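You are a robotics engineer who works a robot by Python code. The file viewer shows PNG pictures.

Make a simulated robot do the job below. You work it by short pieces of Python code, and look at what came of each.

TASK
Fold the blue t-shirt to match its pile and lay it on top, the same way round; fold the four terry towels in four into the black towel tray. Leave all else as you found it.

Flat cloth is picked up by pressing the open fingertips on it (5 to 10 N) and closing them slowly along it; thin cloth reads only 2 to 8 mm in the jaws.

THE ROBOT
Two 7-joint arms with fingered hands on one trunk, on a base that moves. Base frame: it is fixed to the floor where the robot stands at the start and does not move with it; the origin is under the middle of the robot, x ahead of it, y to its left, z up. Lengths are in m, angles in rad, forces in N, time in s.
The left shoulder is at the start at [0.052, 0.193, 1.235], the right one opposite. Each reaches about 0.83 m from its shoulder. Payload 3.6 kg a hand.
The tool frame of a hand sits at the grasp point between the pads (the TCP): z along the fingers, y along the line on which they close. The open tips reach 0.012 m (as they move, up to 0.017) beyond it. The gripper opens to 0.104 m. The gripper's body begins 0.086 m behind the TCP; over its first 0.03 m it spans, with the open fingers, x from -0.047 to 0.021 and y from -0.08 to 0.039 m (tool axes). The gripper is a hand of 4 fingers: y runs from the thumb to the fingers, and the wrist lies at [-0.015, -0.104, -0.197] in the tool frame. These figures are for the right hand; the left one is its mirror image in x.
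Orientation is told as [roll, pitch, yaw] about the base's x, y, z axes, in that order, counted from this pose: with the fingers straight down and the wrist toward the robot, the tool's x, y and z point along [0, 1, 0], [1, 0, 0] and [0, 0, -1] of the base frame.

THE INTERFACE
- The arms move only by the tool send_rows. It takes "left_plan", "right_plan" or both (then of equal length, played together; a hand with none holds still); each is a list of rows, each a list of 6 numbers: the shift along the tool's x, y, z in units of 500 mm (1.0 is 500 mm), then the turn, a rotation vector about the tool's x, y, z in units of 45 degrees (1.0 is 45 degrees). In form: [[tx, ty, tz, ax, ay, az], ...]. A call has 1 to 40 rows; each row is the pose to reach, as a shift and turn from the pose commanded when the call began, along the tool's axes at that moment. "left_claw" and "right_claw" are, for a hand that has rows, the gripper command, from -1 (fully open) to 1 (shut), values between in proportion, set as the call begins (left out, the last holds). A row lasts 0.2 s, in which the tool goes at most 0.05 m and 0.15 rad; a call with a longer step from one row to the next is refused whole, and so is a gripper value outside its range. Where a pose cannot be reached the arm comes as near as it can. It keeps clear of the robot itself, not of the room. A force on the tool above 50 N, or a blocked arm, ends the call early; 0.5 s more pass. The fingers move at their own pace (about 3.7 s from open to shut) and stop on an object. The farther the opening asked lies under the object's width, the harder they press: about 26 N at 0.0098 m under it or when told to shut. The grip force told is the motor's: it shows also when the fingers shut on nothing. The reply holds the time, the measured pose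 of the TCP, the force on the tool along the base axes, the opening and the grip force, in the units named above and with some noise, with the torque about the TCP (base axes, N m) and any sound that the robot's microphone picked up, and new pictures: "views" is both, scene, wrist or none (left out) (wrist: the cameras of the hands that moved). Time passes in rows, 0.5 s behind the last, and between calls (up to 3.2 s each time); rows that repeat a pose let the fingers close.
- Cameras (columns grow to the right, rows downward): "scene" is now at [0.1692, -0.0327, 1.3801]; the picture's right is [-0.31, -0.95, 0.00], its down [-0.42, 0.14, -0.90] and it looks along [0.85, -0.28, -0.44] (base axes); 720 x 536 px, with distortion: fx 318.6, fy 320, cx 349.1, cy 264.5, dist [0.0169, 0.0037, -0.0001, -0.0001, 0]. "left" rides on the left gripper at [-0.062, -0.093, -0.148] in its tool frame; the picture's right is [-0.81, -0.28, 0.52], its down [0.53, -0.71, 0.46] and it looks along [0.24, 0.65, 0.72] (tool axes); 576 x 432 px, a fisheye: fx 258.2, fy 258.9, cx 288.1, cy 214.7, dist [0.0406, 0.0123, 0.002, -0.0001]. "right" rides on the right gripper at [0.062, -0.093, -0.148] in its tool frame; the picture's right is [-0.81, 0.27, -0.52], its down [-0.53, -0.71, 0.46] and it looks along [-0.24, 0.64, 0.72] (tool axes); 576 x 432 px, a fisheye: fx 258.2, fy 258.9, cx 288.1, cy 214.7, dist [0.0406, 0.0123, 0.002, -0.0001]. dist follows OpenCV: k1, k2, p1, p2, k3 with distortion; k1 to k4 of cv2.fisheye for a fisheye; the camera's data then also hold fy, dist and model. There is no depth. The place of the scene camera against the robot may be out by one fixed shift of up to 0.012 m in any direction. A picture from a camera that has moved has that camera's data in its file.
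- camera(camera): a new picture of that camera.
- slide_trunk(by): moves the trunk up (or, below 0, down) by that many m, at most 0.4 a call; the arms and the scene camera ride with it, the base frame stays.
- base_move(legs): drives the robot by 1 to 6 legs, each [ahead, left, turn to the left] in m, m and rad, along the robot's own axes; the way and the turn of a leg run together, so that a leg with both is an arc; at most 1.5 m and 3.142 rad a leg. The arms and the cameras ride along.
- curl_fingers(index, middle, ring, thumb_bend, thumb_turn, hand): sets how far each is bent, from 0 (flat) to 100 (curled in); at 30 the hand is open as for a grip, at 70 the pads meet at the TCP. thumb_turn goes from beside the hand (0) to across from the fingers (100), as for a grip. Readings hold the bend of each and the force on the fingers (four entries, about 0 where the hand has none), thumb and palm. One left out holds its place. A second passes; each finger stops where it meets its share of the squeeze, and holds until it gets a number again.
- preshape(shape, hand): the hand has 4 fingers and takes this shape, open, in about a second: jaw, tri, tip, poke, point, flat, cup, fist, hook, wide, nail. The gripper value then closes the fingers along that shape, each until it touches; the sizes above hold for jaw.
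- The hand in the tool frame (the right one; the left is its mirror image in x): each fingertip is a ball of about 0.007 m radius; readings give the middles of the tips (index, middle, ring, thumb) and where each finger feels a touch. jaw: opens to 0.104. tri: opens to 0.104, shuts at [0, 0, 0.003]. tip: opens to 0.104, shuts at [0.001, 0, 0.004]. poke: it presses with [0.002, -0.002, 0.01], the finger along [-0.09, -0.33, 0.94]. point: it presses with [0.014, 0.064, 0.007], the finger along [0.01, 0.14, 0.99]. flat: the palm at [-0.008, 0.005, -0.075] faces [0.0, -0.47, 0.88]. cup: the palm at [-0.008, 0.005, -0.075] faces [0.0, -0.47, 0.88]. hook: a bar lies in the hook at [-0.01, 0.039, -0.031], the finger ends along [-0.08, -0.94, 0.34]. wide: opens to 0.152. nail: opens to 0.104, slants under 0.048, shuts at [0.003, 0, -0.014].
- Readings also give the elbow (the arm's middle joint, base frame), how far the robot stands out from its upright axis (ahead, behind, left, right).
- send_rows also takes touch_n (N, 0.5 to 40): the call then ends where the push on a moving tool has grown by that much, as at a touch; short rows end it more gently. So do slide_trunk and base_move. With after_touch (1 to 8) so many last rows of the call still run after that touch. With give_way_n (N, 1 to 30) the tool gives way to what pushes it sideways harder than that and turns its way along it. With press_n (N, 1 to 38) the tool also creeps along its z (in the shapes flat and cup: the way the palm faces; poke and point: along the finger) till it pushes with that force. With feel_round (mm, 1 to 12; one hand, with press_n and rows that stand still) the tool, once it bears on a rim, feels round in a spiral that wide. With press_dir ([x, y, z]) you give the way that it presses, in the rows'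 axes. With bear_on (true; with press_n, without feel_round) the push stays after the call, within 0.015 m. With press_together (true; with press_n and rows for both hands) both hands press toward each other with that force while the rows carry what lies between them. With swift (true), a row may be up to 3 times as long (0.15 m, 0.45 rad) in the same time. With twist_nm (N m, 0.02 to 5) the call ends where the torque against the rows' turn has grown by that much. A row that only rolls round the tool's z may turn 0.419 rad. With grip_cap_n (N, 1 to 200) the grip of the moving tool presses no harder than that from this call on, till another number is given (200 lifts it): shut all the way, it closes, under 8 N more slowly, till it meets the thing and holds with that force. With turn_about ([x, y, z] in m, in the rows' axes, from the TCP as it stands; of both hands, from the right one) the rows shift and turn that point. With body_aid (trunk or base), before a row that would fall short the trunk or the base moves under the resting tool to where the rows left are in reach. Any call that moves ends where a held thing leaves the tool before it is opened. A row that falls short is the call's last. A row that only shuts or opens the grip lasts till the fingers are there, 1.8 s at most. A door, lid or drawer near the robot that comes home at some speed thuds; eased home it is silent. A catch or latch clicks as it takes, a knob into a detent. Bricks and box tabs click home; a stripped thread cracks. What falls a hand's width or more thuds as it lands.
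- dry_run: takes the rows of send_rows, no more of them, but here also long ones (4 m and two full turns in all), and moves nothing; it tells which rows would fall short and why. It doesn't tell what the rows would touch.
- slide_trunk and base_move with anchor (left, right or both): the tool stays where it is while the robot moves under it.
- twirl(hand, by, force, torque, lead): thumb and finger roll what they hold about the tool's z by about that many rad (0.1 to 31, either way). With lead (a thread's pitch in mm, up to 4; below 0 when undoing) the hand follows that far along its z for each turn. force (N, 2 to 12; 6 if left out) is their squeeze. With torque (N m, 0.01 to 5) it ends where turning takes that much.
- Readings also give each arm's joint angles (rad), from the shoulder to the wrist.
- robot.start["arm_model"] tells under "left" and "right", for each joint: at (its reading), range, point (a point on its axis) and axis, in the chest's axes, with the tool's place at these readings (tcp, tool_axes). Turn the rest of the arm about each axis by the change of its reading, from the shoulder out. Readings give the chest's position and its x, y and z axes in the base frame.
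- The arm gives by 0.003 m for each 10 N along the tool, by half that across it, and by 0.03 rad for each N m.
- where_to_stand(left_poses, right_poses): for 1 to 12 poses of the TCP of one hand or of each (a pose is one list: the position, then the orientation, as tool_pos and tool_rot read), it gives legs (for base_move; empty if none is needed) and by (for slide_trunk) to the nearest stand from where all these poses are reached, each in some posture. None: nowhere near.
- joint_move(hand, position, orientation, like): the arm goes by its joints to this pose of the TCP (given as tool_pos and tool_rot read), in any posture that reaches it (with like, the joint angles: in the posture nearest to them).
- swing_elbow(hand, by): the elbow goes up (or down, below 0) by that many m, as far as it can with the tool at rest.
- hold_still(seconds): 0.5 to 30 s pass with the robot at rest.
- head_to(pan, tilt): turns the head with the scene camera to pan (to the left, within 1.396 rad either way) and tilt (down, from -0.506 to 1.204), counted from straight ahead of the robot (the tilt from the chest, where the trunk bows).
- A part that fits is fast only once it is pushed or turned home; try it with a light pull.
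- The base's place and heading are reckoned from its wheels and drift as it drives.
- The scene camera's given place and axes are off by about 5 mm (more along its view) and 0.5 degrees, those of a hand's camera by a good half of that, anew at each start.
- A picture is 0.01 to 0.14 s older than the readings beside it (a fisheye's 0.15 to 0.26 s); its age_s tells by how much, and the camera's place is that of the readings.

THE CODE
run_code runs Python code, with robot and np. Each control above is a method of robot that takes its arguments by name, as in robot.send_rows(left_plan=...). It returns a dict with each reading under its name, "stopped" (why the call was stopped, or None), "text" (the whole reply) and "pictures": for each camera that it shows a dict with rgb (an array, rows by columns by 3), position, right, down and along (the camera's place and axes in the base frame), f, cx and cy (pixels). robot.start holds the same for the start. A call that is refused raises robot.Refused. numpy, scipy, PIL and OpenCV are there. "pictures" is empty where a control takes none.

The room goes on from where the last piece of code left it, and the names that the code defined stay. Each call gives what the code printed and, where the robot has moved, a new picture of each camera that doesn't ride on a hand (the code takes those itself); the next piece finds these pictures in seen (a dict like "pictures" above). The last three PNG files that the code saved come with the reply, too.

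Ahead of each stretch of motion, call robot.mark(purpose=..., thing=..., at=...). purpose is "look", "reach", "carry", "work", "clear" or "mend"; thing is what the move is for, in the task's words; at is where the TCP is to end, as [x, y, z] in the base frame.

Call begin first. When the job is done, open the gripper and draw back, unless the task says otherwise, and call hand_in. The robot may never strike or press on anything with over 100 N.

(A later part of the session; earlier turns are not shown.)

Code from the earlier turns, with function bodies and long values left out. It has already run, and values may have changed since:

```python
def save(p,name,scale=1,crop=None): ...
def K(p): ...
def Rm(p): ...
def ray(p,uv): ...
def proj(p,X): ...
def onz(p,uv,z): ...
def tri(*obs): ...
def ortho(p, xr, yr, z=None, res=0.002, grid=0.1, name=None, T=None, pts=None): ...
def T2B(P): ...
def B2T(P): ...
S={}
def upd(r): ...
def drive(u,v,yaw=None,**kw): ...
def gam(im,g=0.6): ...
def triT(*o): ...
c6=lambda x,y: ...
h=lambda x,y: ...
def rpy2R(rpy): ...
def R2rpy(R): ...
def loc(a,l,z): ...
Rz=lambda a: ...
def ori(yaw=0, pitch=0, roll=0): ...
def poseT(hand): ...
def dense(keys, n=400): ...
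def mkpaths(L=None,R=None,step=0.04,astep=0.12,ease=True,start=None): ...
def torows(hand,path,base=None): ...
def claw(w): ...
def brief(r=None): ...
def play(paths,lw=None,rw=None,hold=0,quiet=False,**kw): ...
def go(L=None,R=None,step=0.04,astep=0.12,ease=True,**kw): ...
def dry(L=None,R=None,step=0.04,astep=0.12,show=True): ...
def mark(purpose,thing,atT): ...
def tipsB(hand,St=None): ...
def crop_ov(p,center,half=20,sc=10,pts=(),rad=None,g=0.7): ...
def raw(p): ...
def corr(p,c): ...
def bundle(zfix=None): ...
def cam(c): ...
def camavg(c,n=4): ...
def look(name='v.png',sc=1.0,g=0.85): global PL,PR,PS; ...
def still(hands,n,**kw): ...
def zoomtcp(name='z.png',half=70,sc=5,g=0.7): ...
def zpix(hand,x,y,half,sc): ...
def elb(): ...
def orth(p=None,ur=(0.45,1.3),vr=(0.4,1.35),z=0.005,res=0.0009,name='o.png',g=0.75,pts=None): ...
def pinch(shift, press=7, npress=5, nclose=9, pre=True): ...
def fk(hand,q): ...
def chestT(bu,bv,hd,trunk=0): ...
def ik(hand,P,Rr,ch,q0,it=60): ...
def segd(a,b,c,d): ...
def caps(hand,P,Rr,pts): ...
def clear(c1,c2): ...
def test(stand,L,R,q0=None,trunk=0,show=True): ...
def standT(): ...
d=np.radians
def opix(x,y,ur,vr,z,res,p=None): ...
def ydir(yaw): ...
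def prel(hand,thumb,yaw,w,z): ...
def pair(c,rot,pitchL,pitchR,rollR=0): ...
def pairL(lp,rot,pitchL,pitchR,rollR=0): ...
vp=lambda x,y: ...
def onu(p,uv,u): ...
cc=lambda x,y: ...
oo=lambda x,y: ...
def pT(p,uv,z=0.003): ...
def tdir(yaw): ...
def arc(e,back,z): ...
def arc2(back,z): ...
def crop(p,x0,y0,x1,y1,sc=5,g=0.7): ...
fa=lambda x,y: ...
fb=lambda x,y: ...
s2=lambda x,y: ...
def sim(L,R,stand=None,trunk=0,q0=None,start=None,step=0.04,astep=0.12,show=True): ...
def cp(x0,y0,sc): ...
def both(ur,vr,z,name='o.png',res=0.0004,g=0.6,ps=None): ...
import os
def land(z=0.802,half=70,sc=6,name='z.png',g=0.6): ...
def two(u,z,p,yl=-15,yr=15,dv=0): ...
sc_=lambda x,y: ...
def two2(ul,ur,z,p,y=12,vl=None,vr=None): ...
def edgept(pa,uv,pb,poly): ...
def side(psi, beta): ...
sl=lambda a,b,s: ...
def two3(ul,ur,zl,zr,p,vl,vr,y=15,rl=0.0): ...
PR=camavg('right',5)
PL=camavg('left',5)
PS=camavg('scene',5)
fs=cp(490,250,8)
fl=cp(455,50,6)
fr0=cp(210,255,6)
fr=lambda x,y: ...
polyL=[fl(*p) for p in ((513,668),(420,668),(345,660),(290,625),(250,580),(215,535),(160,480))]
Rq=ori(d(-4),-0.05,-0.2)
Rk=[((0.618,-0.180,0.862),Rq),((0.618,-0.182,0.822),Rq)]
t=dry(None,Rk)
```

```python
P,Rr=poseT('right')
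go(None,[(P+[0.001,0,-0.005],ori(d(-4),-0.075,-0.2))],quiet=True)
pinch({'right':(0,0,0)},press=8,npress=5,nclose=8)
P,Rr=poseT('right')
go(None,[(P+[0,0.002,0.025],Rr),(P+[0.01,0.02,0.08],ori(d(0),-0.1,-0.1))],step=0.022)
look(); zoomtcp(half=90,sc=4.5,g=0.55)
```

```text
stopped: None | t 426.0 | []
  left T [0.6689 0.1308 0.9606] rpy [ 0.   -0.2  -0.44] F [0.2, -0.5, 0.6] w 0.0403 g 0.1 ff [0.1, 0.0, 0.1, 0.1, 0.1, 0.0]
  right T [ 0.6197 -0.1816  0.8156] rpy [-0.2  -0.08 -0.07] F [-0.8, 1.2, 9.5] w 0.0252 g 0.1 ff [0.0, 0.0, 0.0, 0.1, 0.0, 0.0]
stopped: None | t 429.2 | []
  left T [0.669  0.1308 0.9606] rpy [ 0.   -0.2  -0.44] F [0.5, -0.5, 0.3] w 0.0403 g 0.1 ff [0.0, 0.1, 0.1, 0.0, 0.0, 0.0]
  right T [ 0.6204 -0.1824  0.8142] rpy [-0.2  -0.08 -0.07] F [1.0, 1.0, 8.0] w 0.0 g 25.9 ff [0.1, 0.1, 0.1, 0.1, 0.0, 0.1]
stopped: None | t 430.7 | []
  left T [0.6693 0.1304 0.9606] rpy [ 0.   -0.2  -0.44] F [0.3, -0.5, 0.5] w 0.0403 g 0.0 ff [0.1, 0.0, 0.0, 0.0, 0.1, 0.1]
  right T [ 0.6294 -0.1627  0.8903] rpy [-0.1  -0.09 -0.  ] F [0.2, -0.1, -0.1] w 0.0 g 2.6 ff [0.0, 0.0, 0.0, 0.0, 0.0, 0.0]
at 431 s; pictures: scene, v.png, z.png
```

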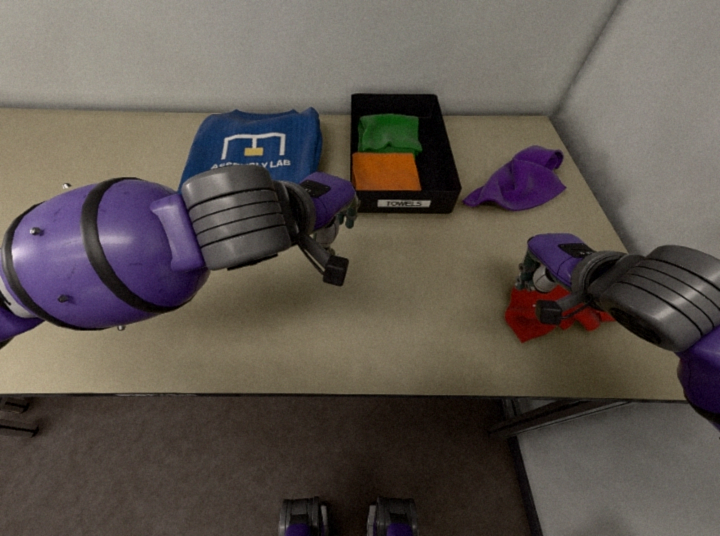

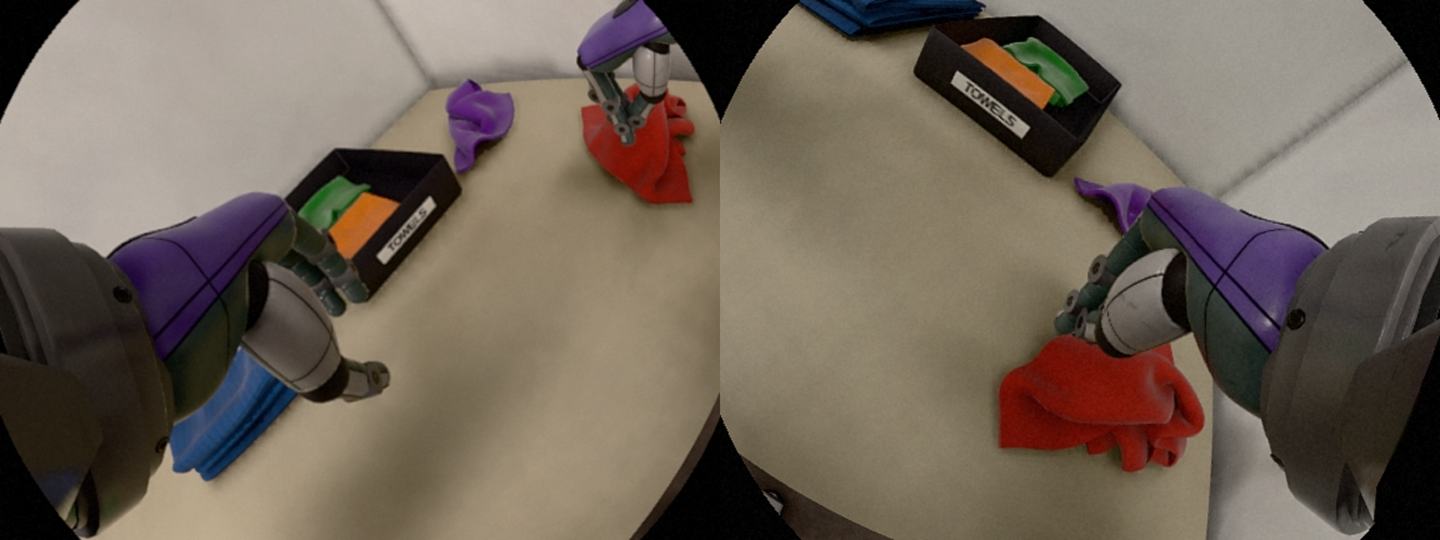

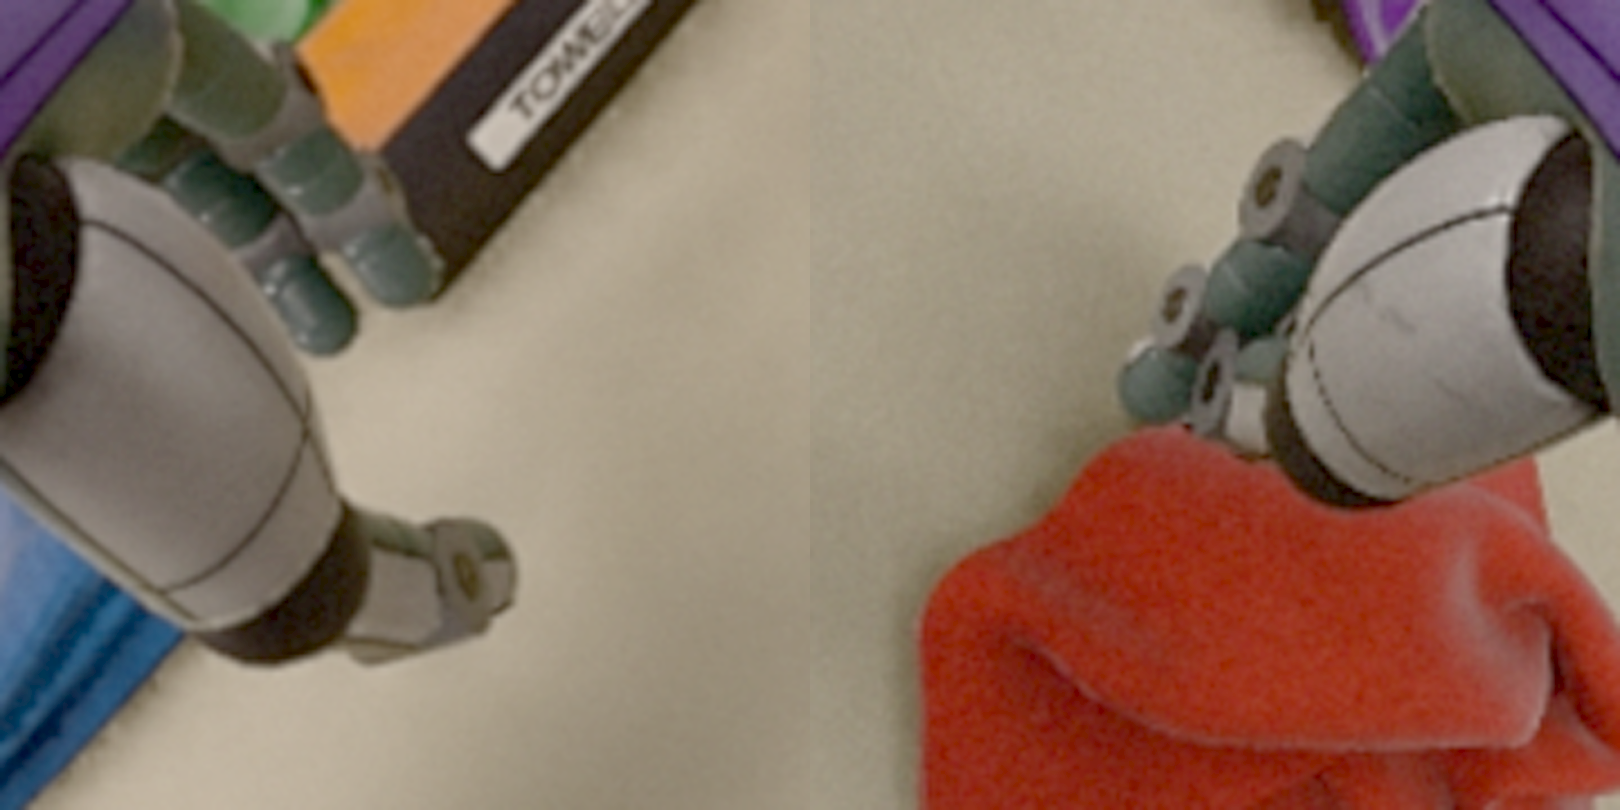

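```python
PR=camavg('right',5); PL=camavg('left',5); PS=camavg('scene',5)
save(np.hstack([crop(PL,455,50,565,175,6,0.5),crop(PR,210,260,400,385,6,0.5)]),'a.png')
orth(PR,(0.53,0.78),(-0.4,-0.1),z=0.005,res=0.0004,name='o.png',g=0.55)
```

```text
at 431 s; pictures: a.png, o.png
```

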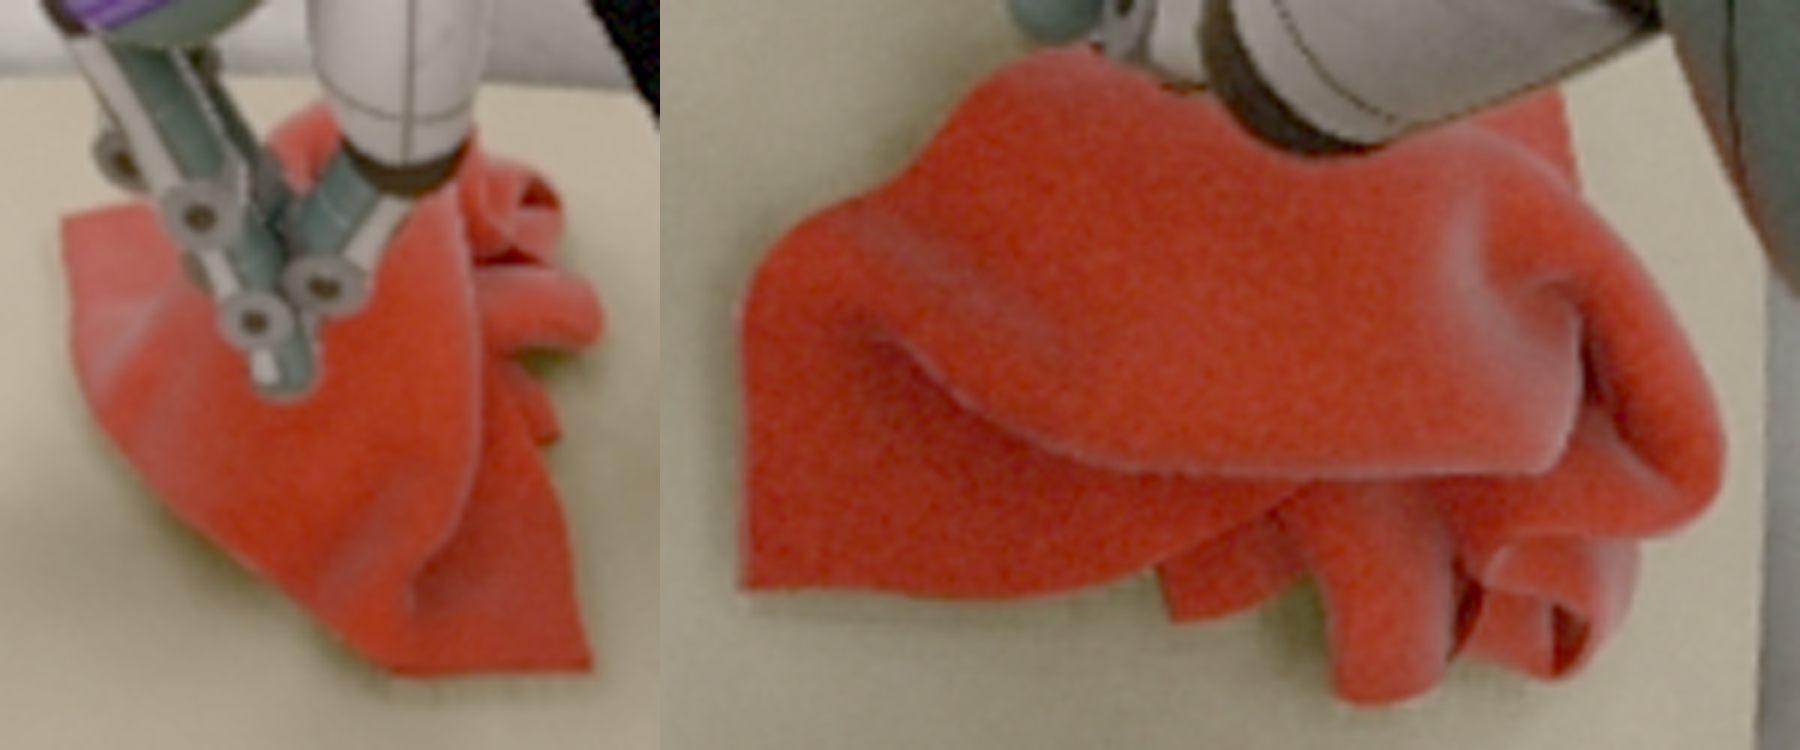

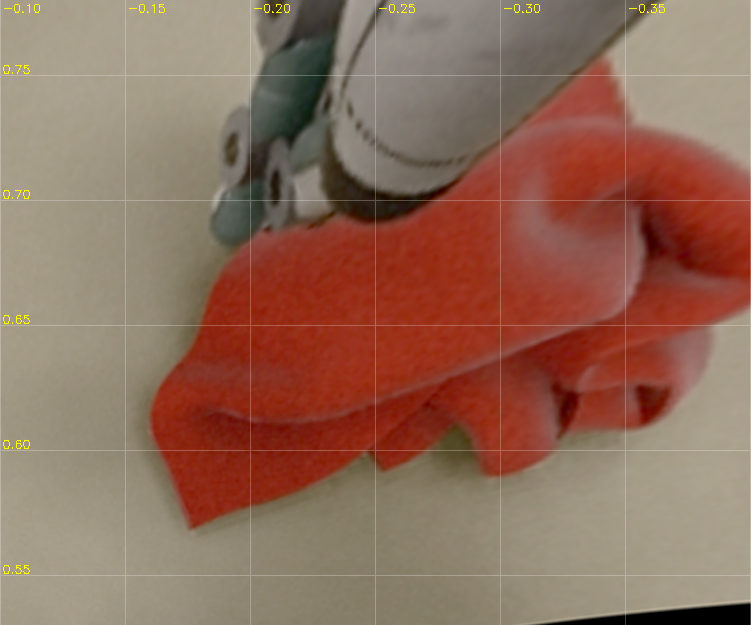

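```python
Rk=[((0.67,-0.22,0.925),ori(d(-5),-0.05)),((0.745,-0.325,0.915),ori(d(-15),-0.025))]
t=dry(None,Rk); sim(None,Rk)
if 'every row' in t:
    mark('reach','red towel',(0.73,-0.32,0.815))
    go(None,Rk,rw=0.04,step=0.035); look(); elb()
    PR=camavg('right',5); PL=camavg('left',5); PS=camavg('scene',5)
    save(np.hstack([crop(PL,455,50,565,175,6,0.5),crop(PR,150,240,340,365,6,0.5)]),'a.png'); save(crop(PS,490,230,650,350,8,0.5),'b.png')
```

```text
7 rows: every row is in reach
sim: max err [0.0001 0.    ] min clear 0.183 min elbow z [1.0656 1.0649] R elbow v min -0.36 j4 max [2.33 2.37] q end [ 1.2  0.7 -1.2  2.3  0.3 -1.4  1. ] [ 0.6  1.1 -0.1  1.7  0.7 -1.1  0.5]
stopped: None | t 432.9 | []
  left T [0.6694 0.1303 0.9606] rpy [ 0.   -0.2  -0.44] F [0.3, -0.5, 0.3] w 0.0403 g 0.1 ff [0.0, 0.0, 0.1, 0.1, 0.0, 0.1]
  right T [ 0.7464 -0.3249  0.9152] rpy [ 0.   -0.02 -0.25] F [0.6, 0.2, 0.2] w 0.0392 g 0.1 ff [0.0, 0.0, 0.0, 0.1, 0.1, 0.0]
  elbows T [0.4883 0.4791 1.066 ] [ 0.3507 -0.3422  1.081 ]
at 433 s; pictures: scene, v.png, a.png, b.png
```

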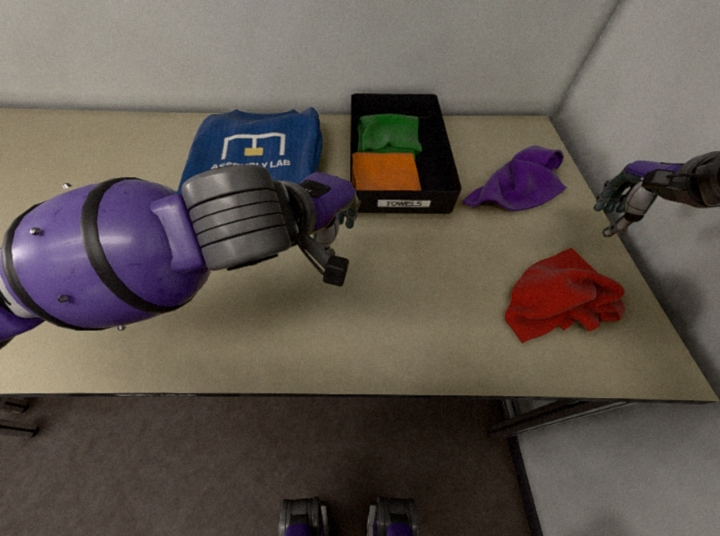

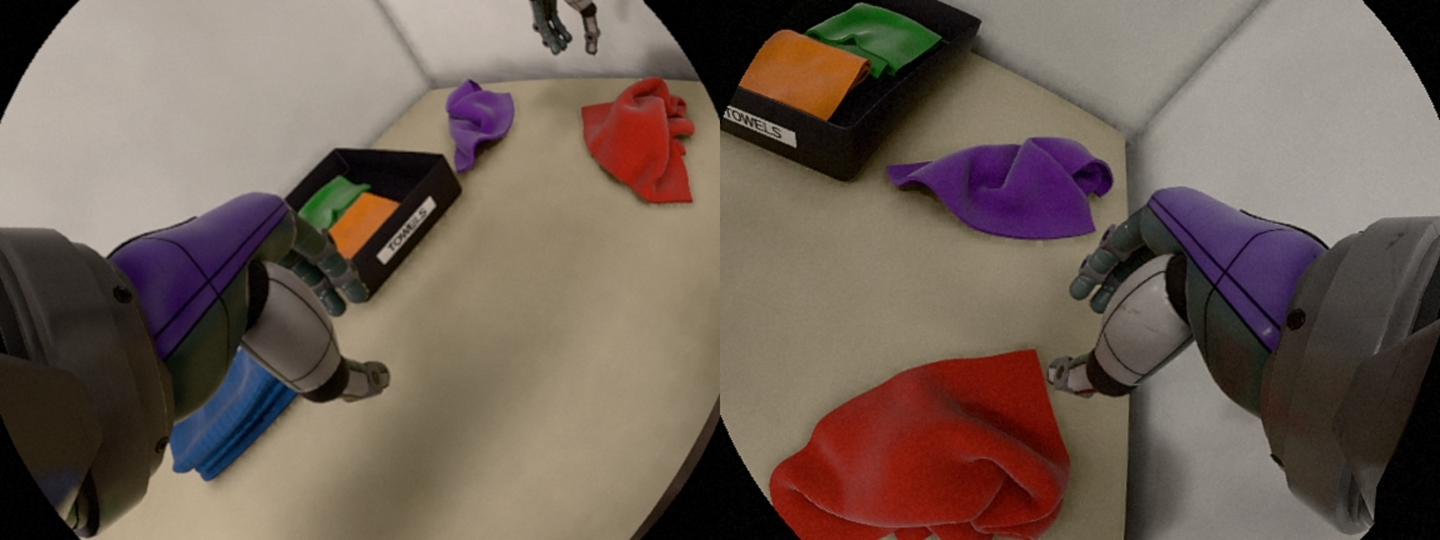

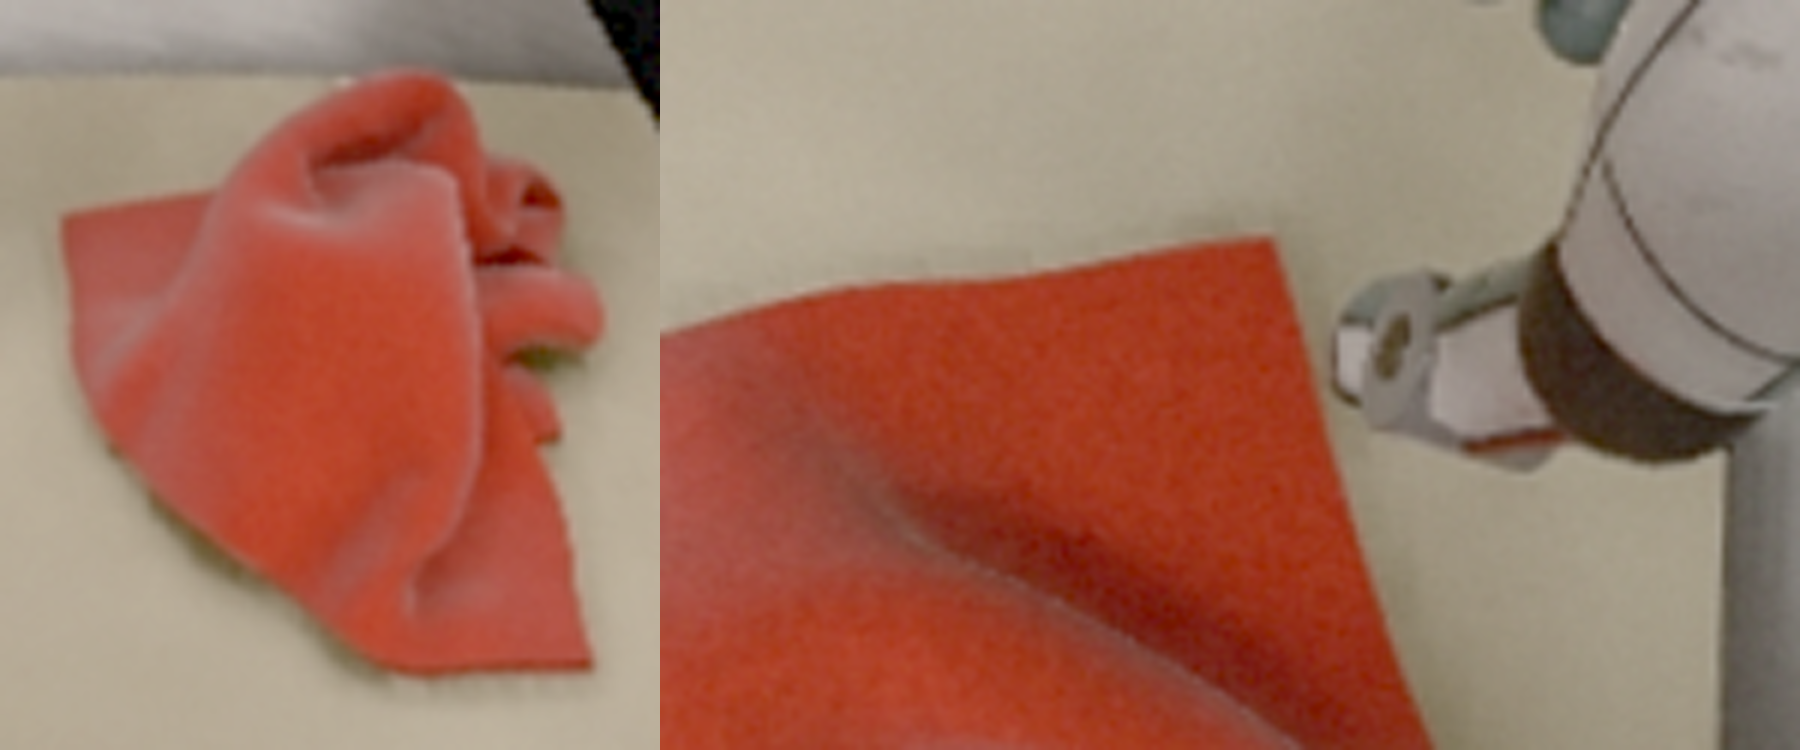

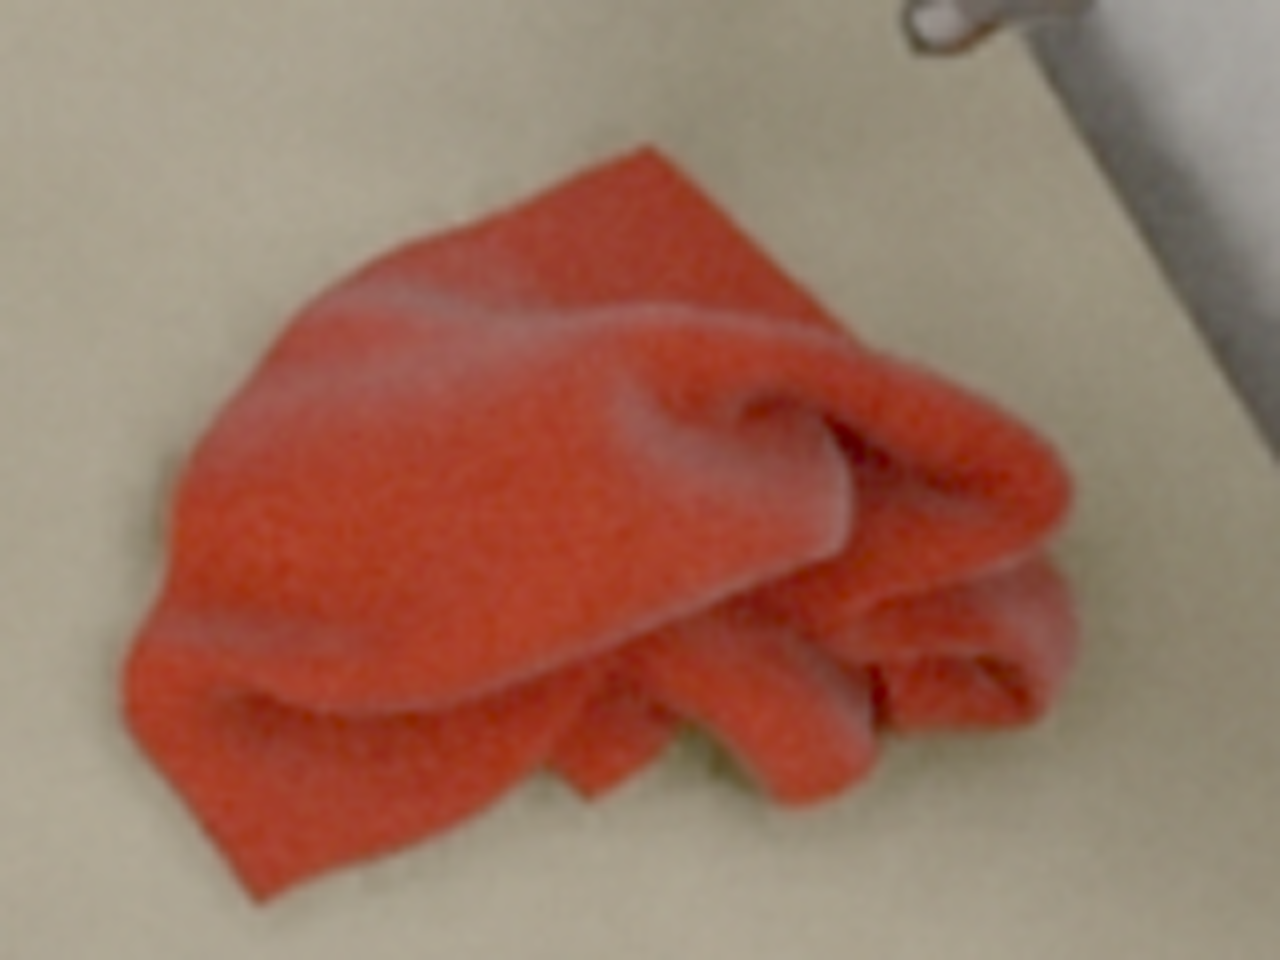

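```python
fs=cp(490,230,8); fl=cp(455,50,6); fr0=cp(150,240,6); fr=lambda x,y:fr0(x-660,y)
print('C3',triT((PS,fs(650,145)),(PL,fl(62,217)),(PR,fr(1273,237))))
print('C1',triT((PS,fs(260,906)),(PL,fl(592,668))))
both((0.62,0.8),(-0.42,-0.2),0.004,res=0.0003,ps=(PR,PS),g=0.55); os.remove('_t.png')
```

```text
C3 (array([ 0.7724, -0.3441,  0.7977]), [[1.6, -0.8], [-0.5, 0.7], [-1.2, 1.0]])
C1 (array([ 0.5692, -0.1788,  0.8005]), [[0.1, -0.5], [0.5, 0.3]])
at 433 s; pictures: o.png
```

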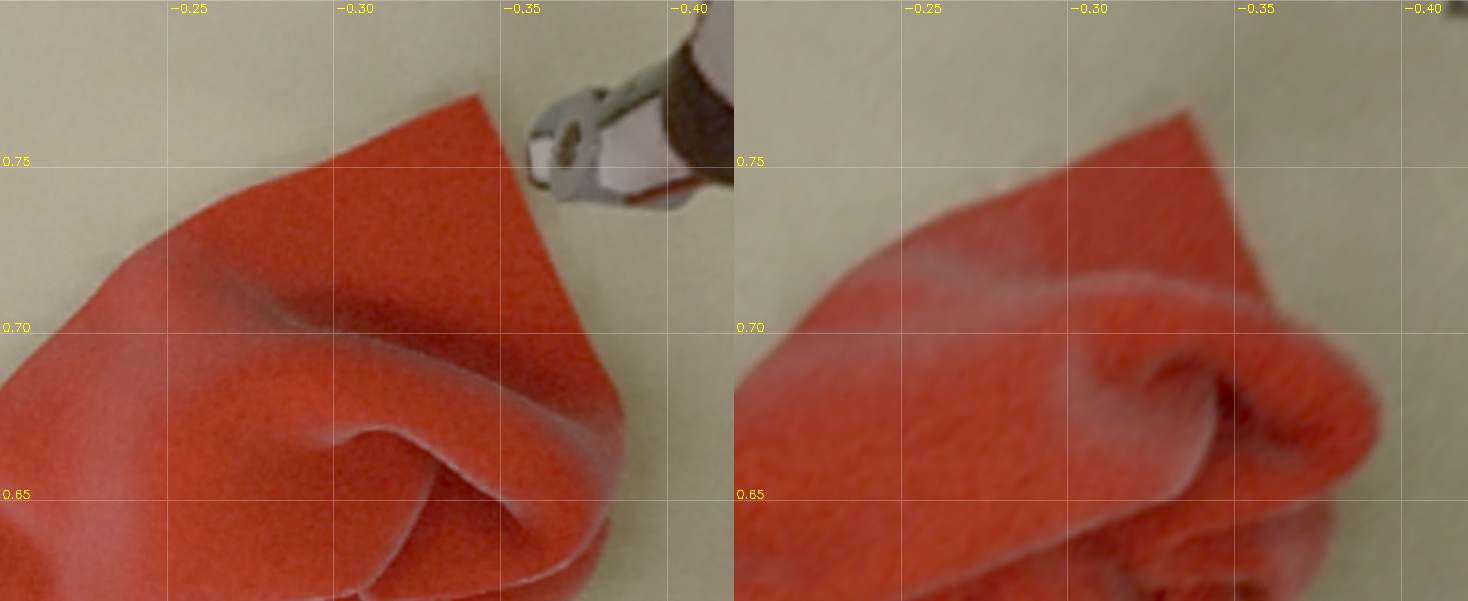

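```python
Rq=ori(d(-8),-0.03)
Rk=[((0.736,-0.331,0.855),Rq),((0.726,-0.330,0.821),Rq)]
t=dry(None,Rk)
if 'every row' in t:
    go(None,Rk,rw=0.036,step=0.02); look(); land(0.802); print(B2T(tipsB('right')).round(4))
```

```text
4 rows: every row is in reach
stopped: None | t 434.5 | []
  left T [0.6692 0.1304 0.9606] rpy [ 0.   -0.2  -0.44] F [0.4, -0.6, 0.5] w 0.0403 g 0.0 ff [0.0, 0.1, 0.1, 0.0, 0.0, 0.1]
  right T [ 0.7254 -0.3297  0.8207] rpy [ 0.   -0.03 -0.15] F [0.4, 0.0, 0.1] w 0.0349 g 0.0 ff [0.0, 0.0, 0.0, 0.0, 0.0, 0.0]
[[ 0.7513 -0.3277  0.8174]
 [ 0.7489 -0.3448  0.8172]
 [ 0.746  -0.3611  0.8217]
 [ 0.7002 -0.3253  0.817 ]]
at 434 s; pictures: scene, v.png, z.png
```

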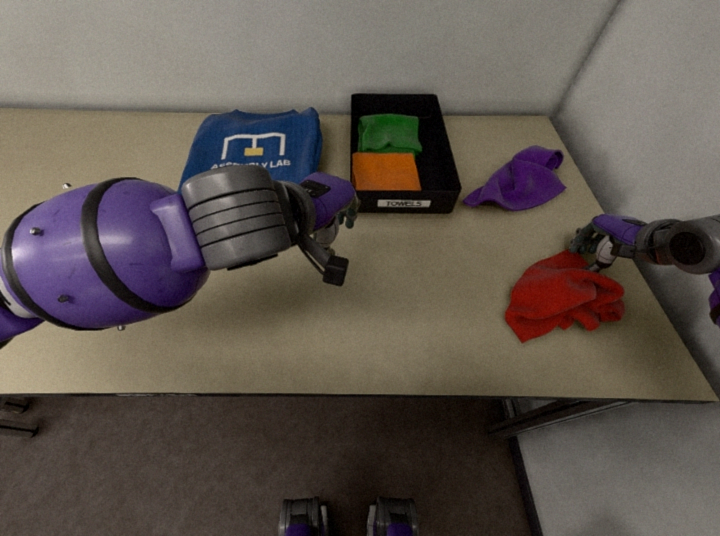

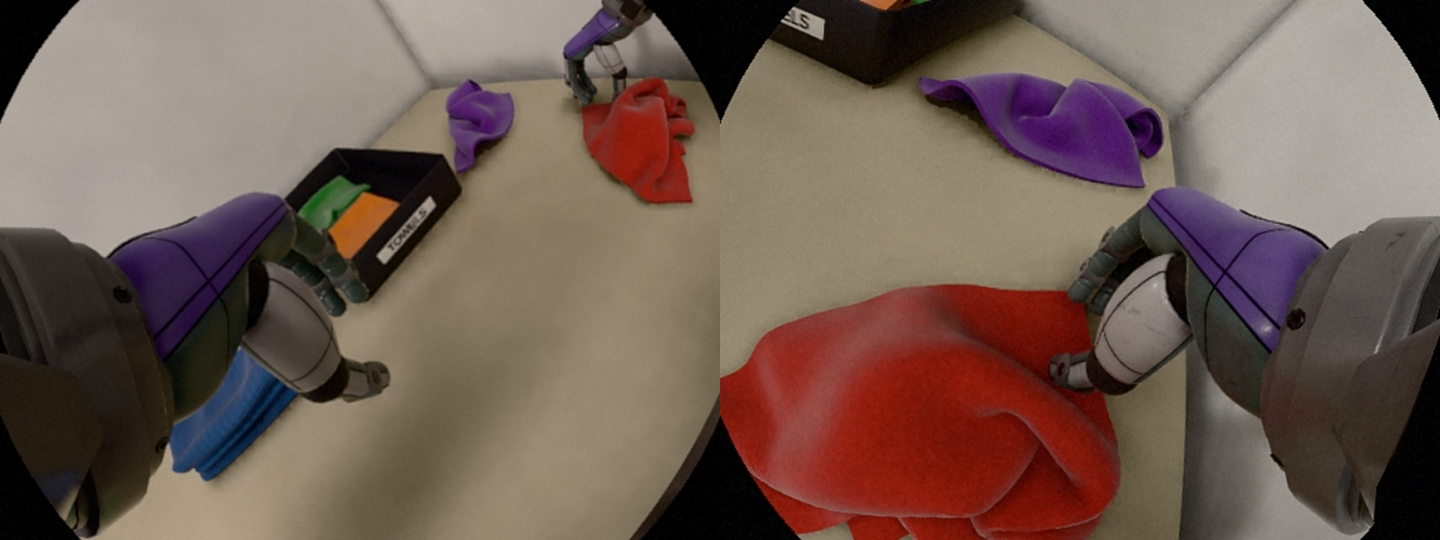

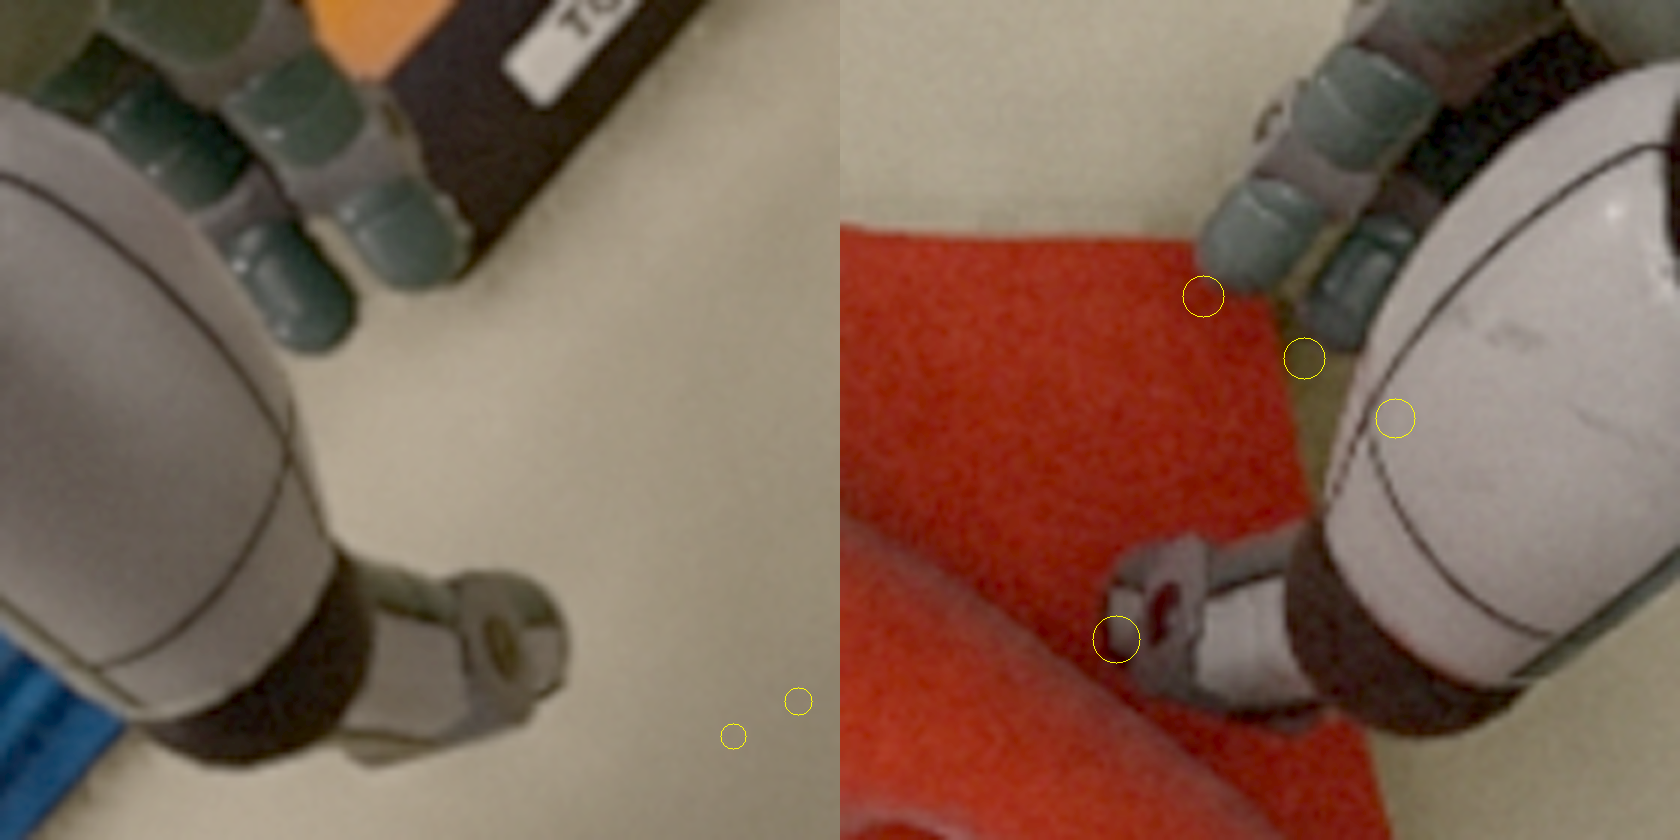

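```python
both((0.66,0.8),(-0.4,-0.26),0.003,res=0.00025,ps=(PR,PL,PS),g=0.55); os.remove('_t.png')
```

```text
at 434 s; pictures: o.png
```

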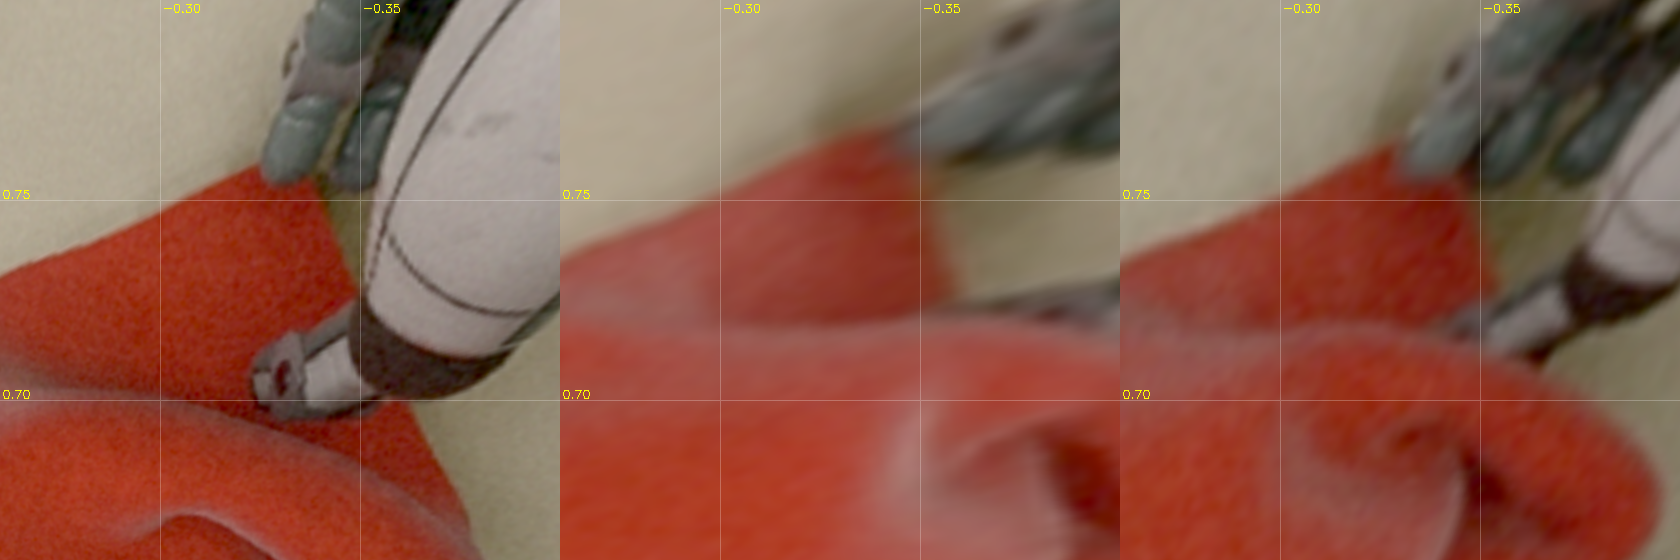

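```python
mark('work','red towel',(0.78,-0.03,1.17))
P,Rr=poseT('right')
go(None,[(P+[-0.005,0.006,-0.003],ori(d(-6),-0.03))],quiet=True)
pinch({'right':(0,0,0)},press=7,npress=5,nclose=9)
P,Rr=poseT('right')
go(None,[(P+[0,0.002,0.025],Rr),(P+[0.003,0.02,0.075],ori(d(-4),-0.05))],step=0.022)
look(); zoomtcp(half=90,sc=4.5,g=0.55)
```

```text
stopped: None | t 436.6 | []
  left T [0.6689 0.1306 0.9604] rpy [ 0.   -0.2  -0.44] F [0.1, -0.4, 0.3] w 0.0403 g 0.1 ff [0.1, 0.0, 0.1, 0.1, 0.1, 0.0]
  right T [ 0.7209 -0.3238  0.8143] rpy [-0.01 -0.03 -0.1 ] F [-0.2, 0.0, 5.3] w 0.0353 g 4.9 ff [0.1, 0.0, 0.0, 0.0, 0.0, 0.1]
stopped: None | t 439.7 | []
  left T [0.669  0.1305 0.9606] rpy [ 0.   -0.2  -0.44] F [-0.1, -0.5, 0.3] w 0.0403 g 0.0 ff [0.0, 0.0, 0.0, 0.0, 0.0, 0.1]
  right T [ 0.7213 -0.3243  0.8125] rpy [-0.   -0.03 -0.1 ] F [1.8, 0.1, 2.5] w 0.0014 g 25.3 ff [0.0, 0.0, 0.1, 0.1, 0.1, 0.0]
stopped: stopped in row 1 (right hand): the held thing left the tool; the commanded pose is now the measured one | t 440.4 | []
  left T [0.6693 0.1304 0.9608] rpy [ 0.   -0.2  -0.44] F [0.2, -0.6, 0.4] w 0.0403 g 0.2 ff [0.1, 0.0, 0.0, 0.1, 0.0, 0.0]
  right T [ 0.7208 -0.3235  0.8172] rpy [-0.   -0.03 -0.1 ] F [0.0, 0.1, 0.0] w 0.0 g 26.2 ff [0.0, 0.1, 0.0, 0.0, 0.1, 0.0]
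at 440 s; pictures: scene, v.png, z.png
```

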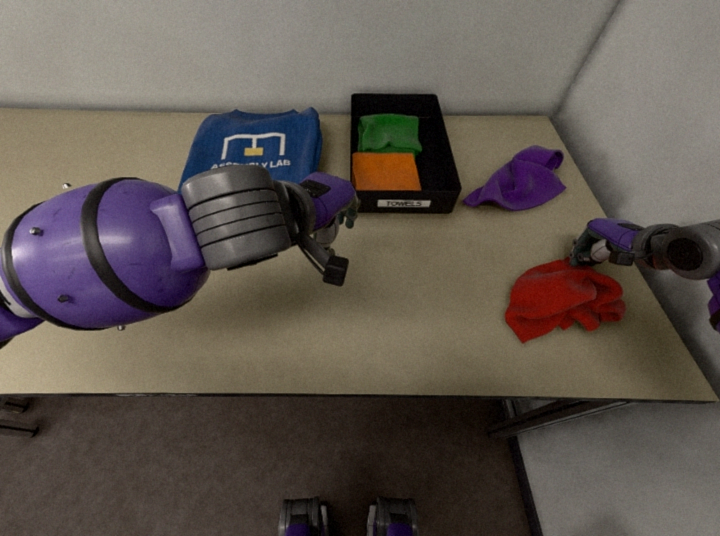

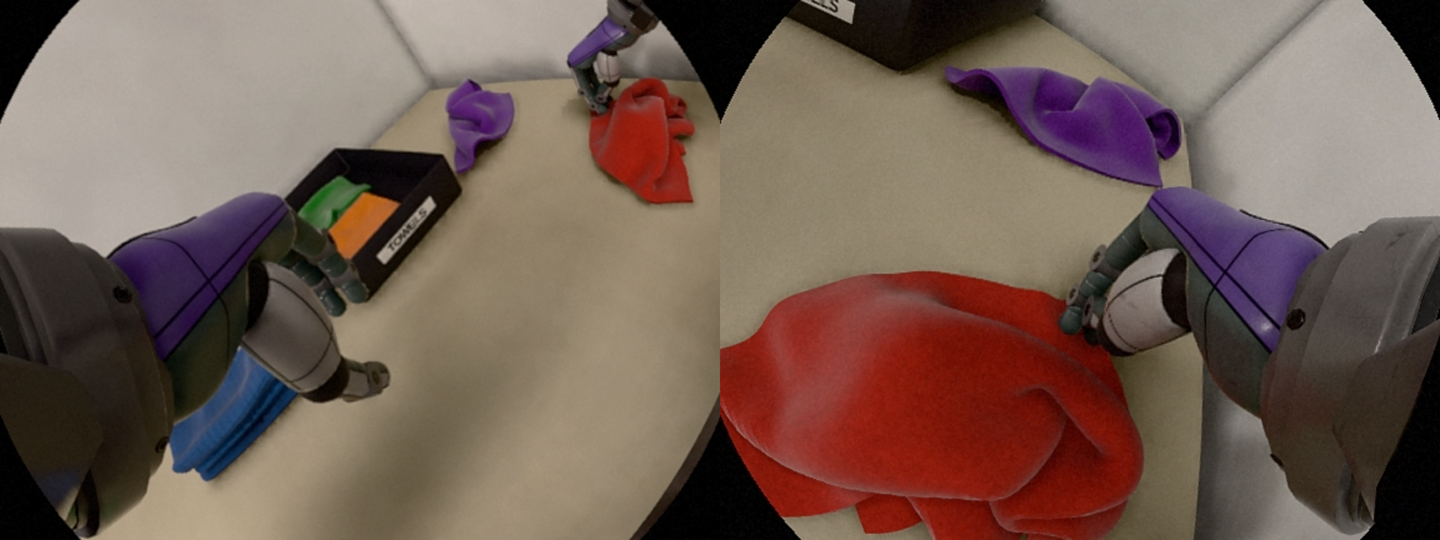

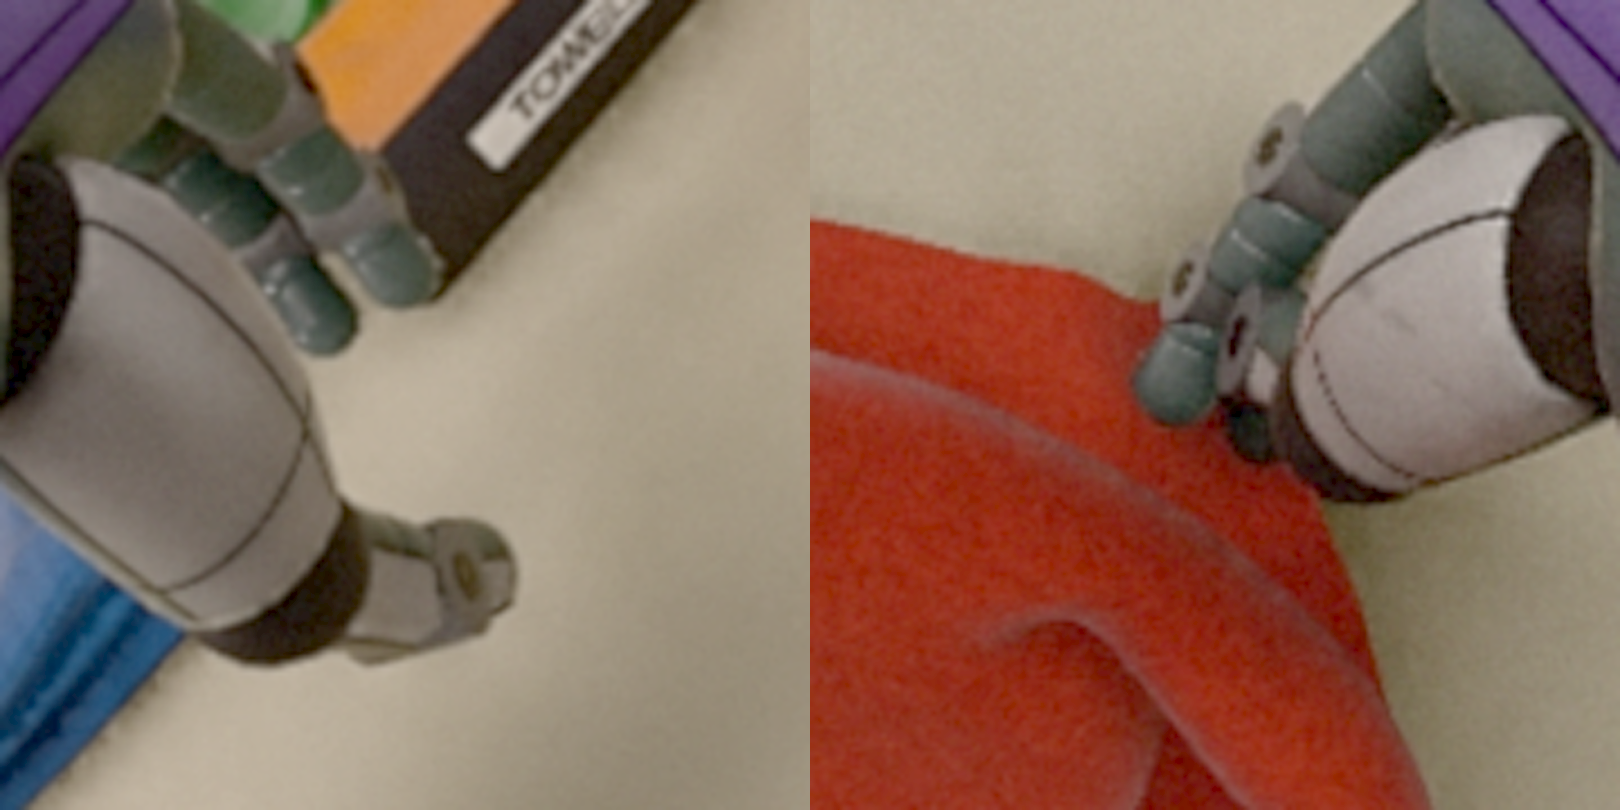

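```python
print(S['right_shape'],S['right_bend'],np.round(S['right_fingertips'],4))
mark('mend','red towel',(0.69,-0.325,0.83))
P,Rr=poseT('right')
go(None,[(P+[0.004,0,0.035],Rr),((0.705,-0.322,0.885),ori(d(-12),-0.06))],rw=0.05,step=0.012)
look(); PR=camavg('right',4)
save(np.hstack([crop(PL,455,50,565,175,6,0.5),crop(PR,150,240,340,365,6,0.5)]),'a.png')
both((0.6,0.8),(-0.42,-0.2),0.045,res=0.0003,ps=(PR,PS),g=0.55); os.remove('_t.png')
```

```text
jaw [73.0, 72.0, 71.0, 81.0, 100.0] [[ 0.0061 -0.0003  0.0002]
 [-0.0123  0.002   0.0005]
 [-0.0284  0.0033  0.0001]
 [-0.0023  0.0149 -0.0078]]
stopped: None | t 442.4 | []
  left T [0.6693 0.1305 0.9606] rpy [ 0.   -0.2  -0.44] F [0.3, -0.6, 0.4] w 0.0403 g 0.0 ff [0.0, 0.1, 0.1, 0.0, 0.0, 0.0]
  right T [ 0.7055 -0.3221  0.8851] rpy [-0.   -0.06 -0.21] F [0.4, 0.1, 0.0] w 0.0468 g 0.1 ff [0.0, 0.0, 0.0, 0.1, 0.1, 0.0]
at 442 s; pictures: scene, v.png, a.png, o.png
```

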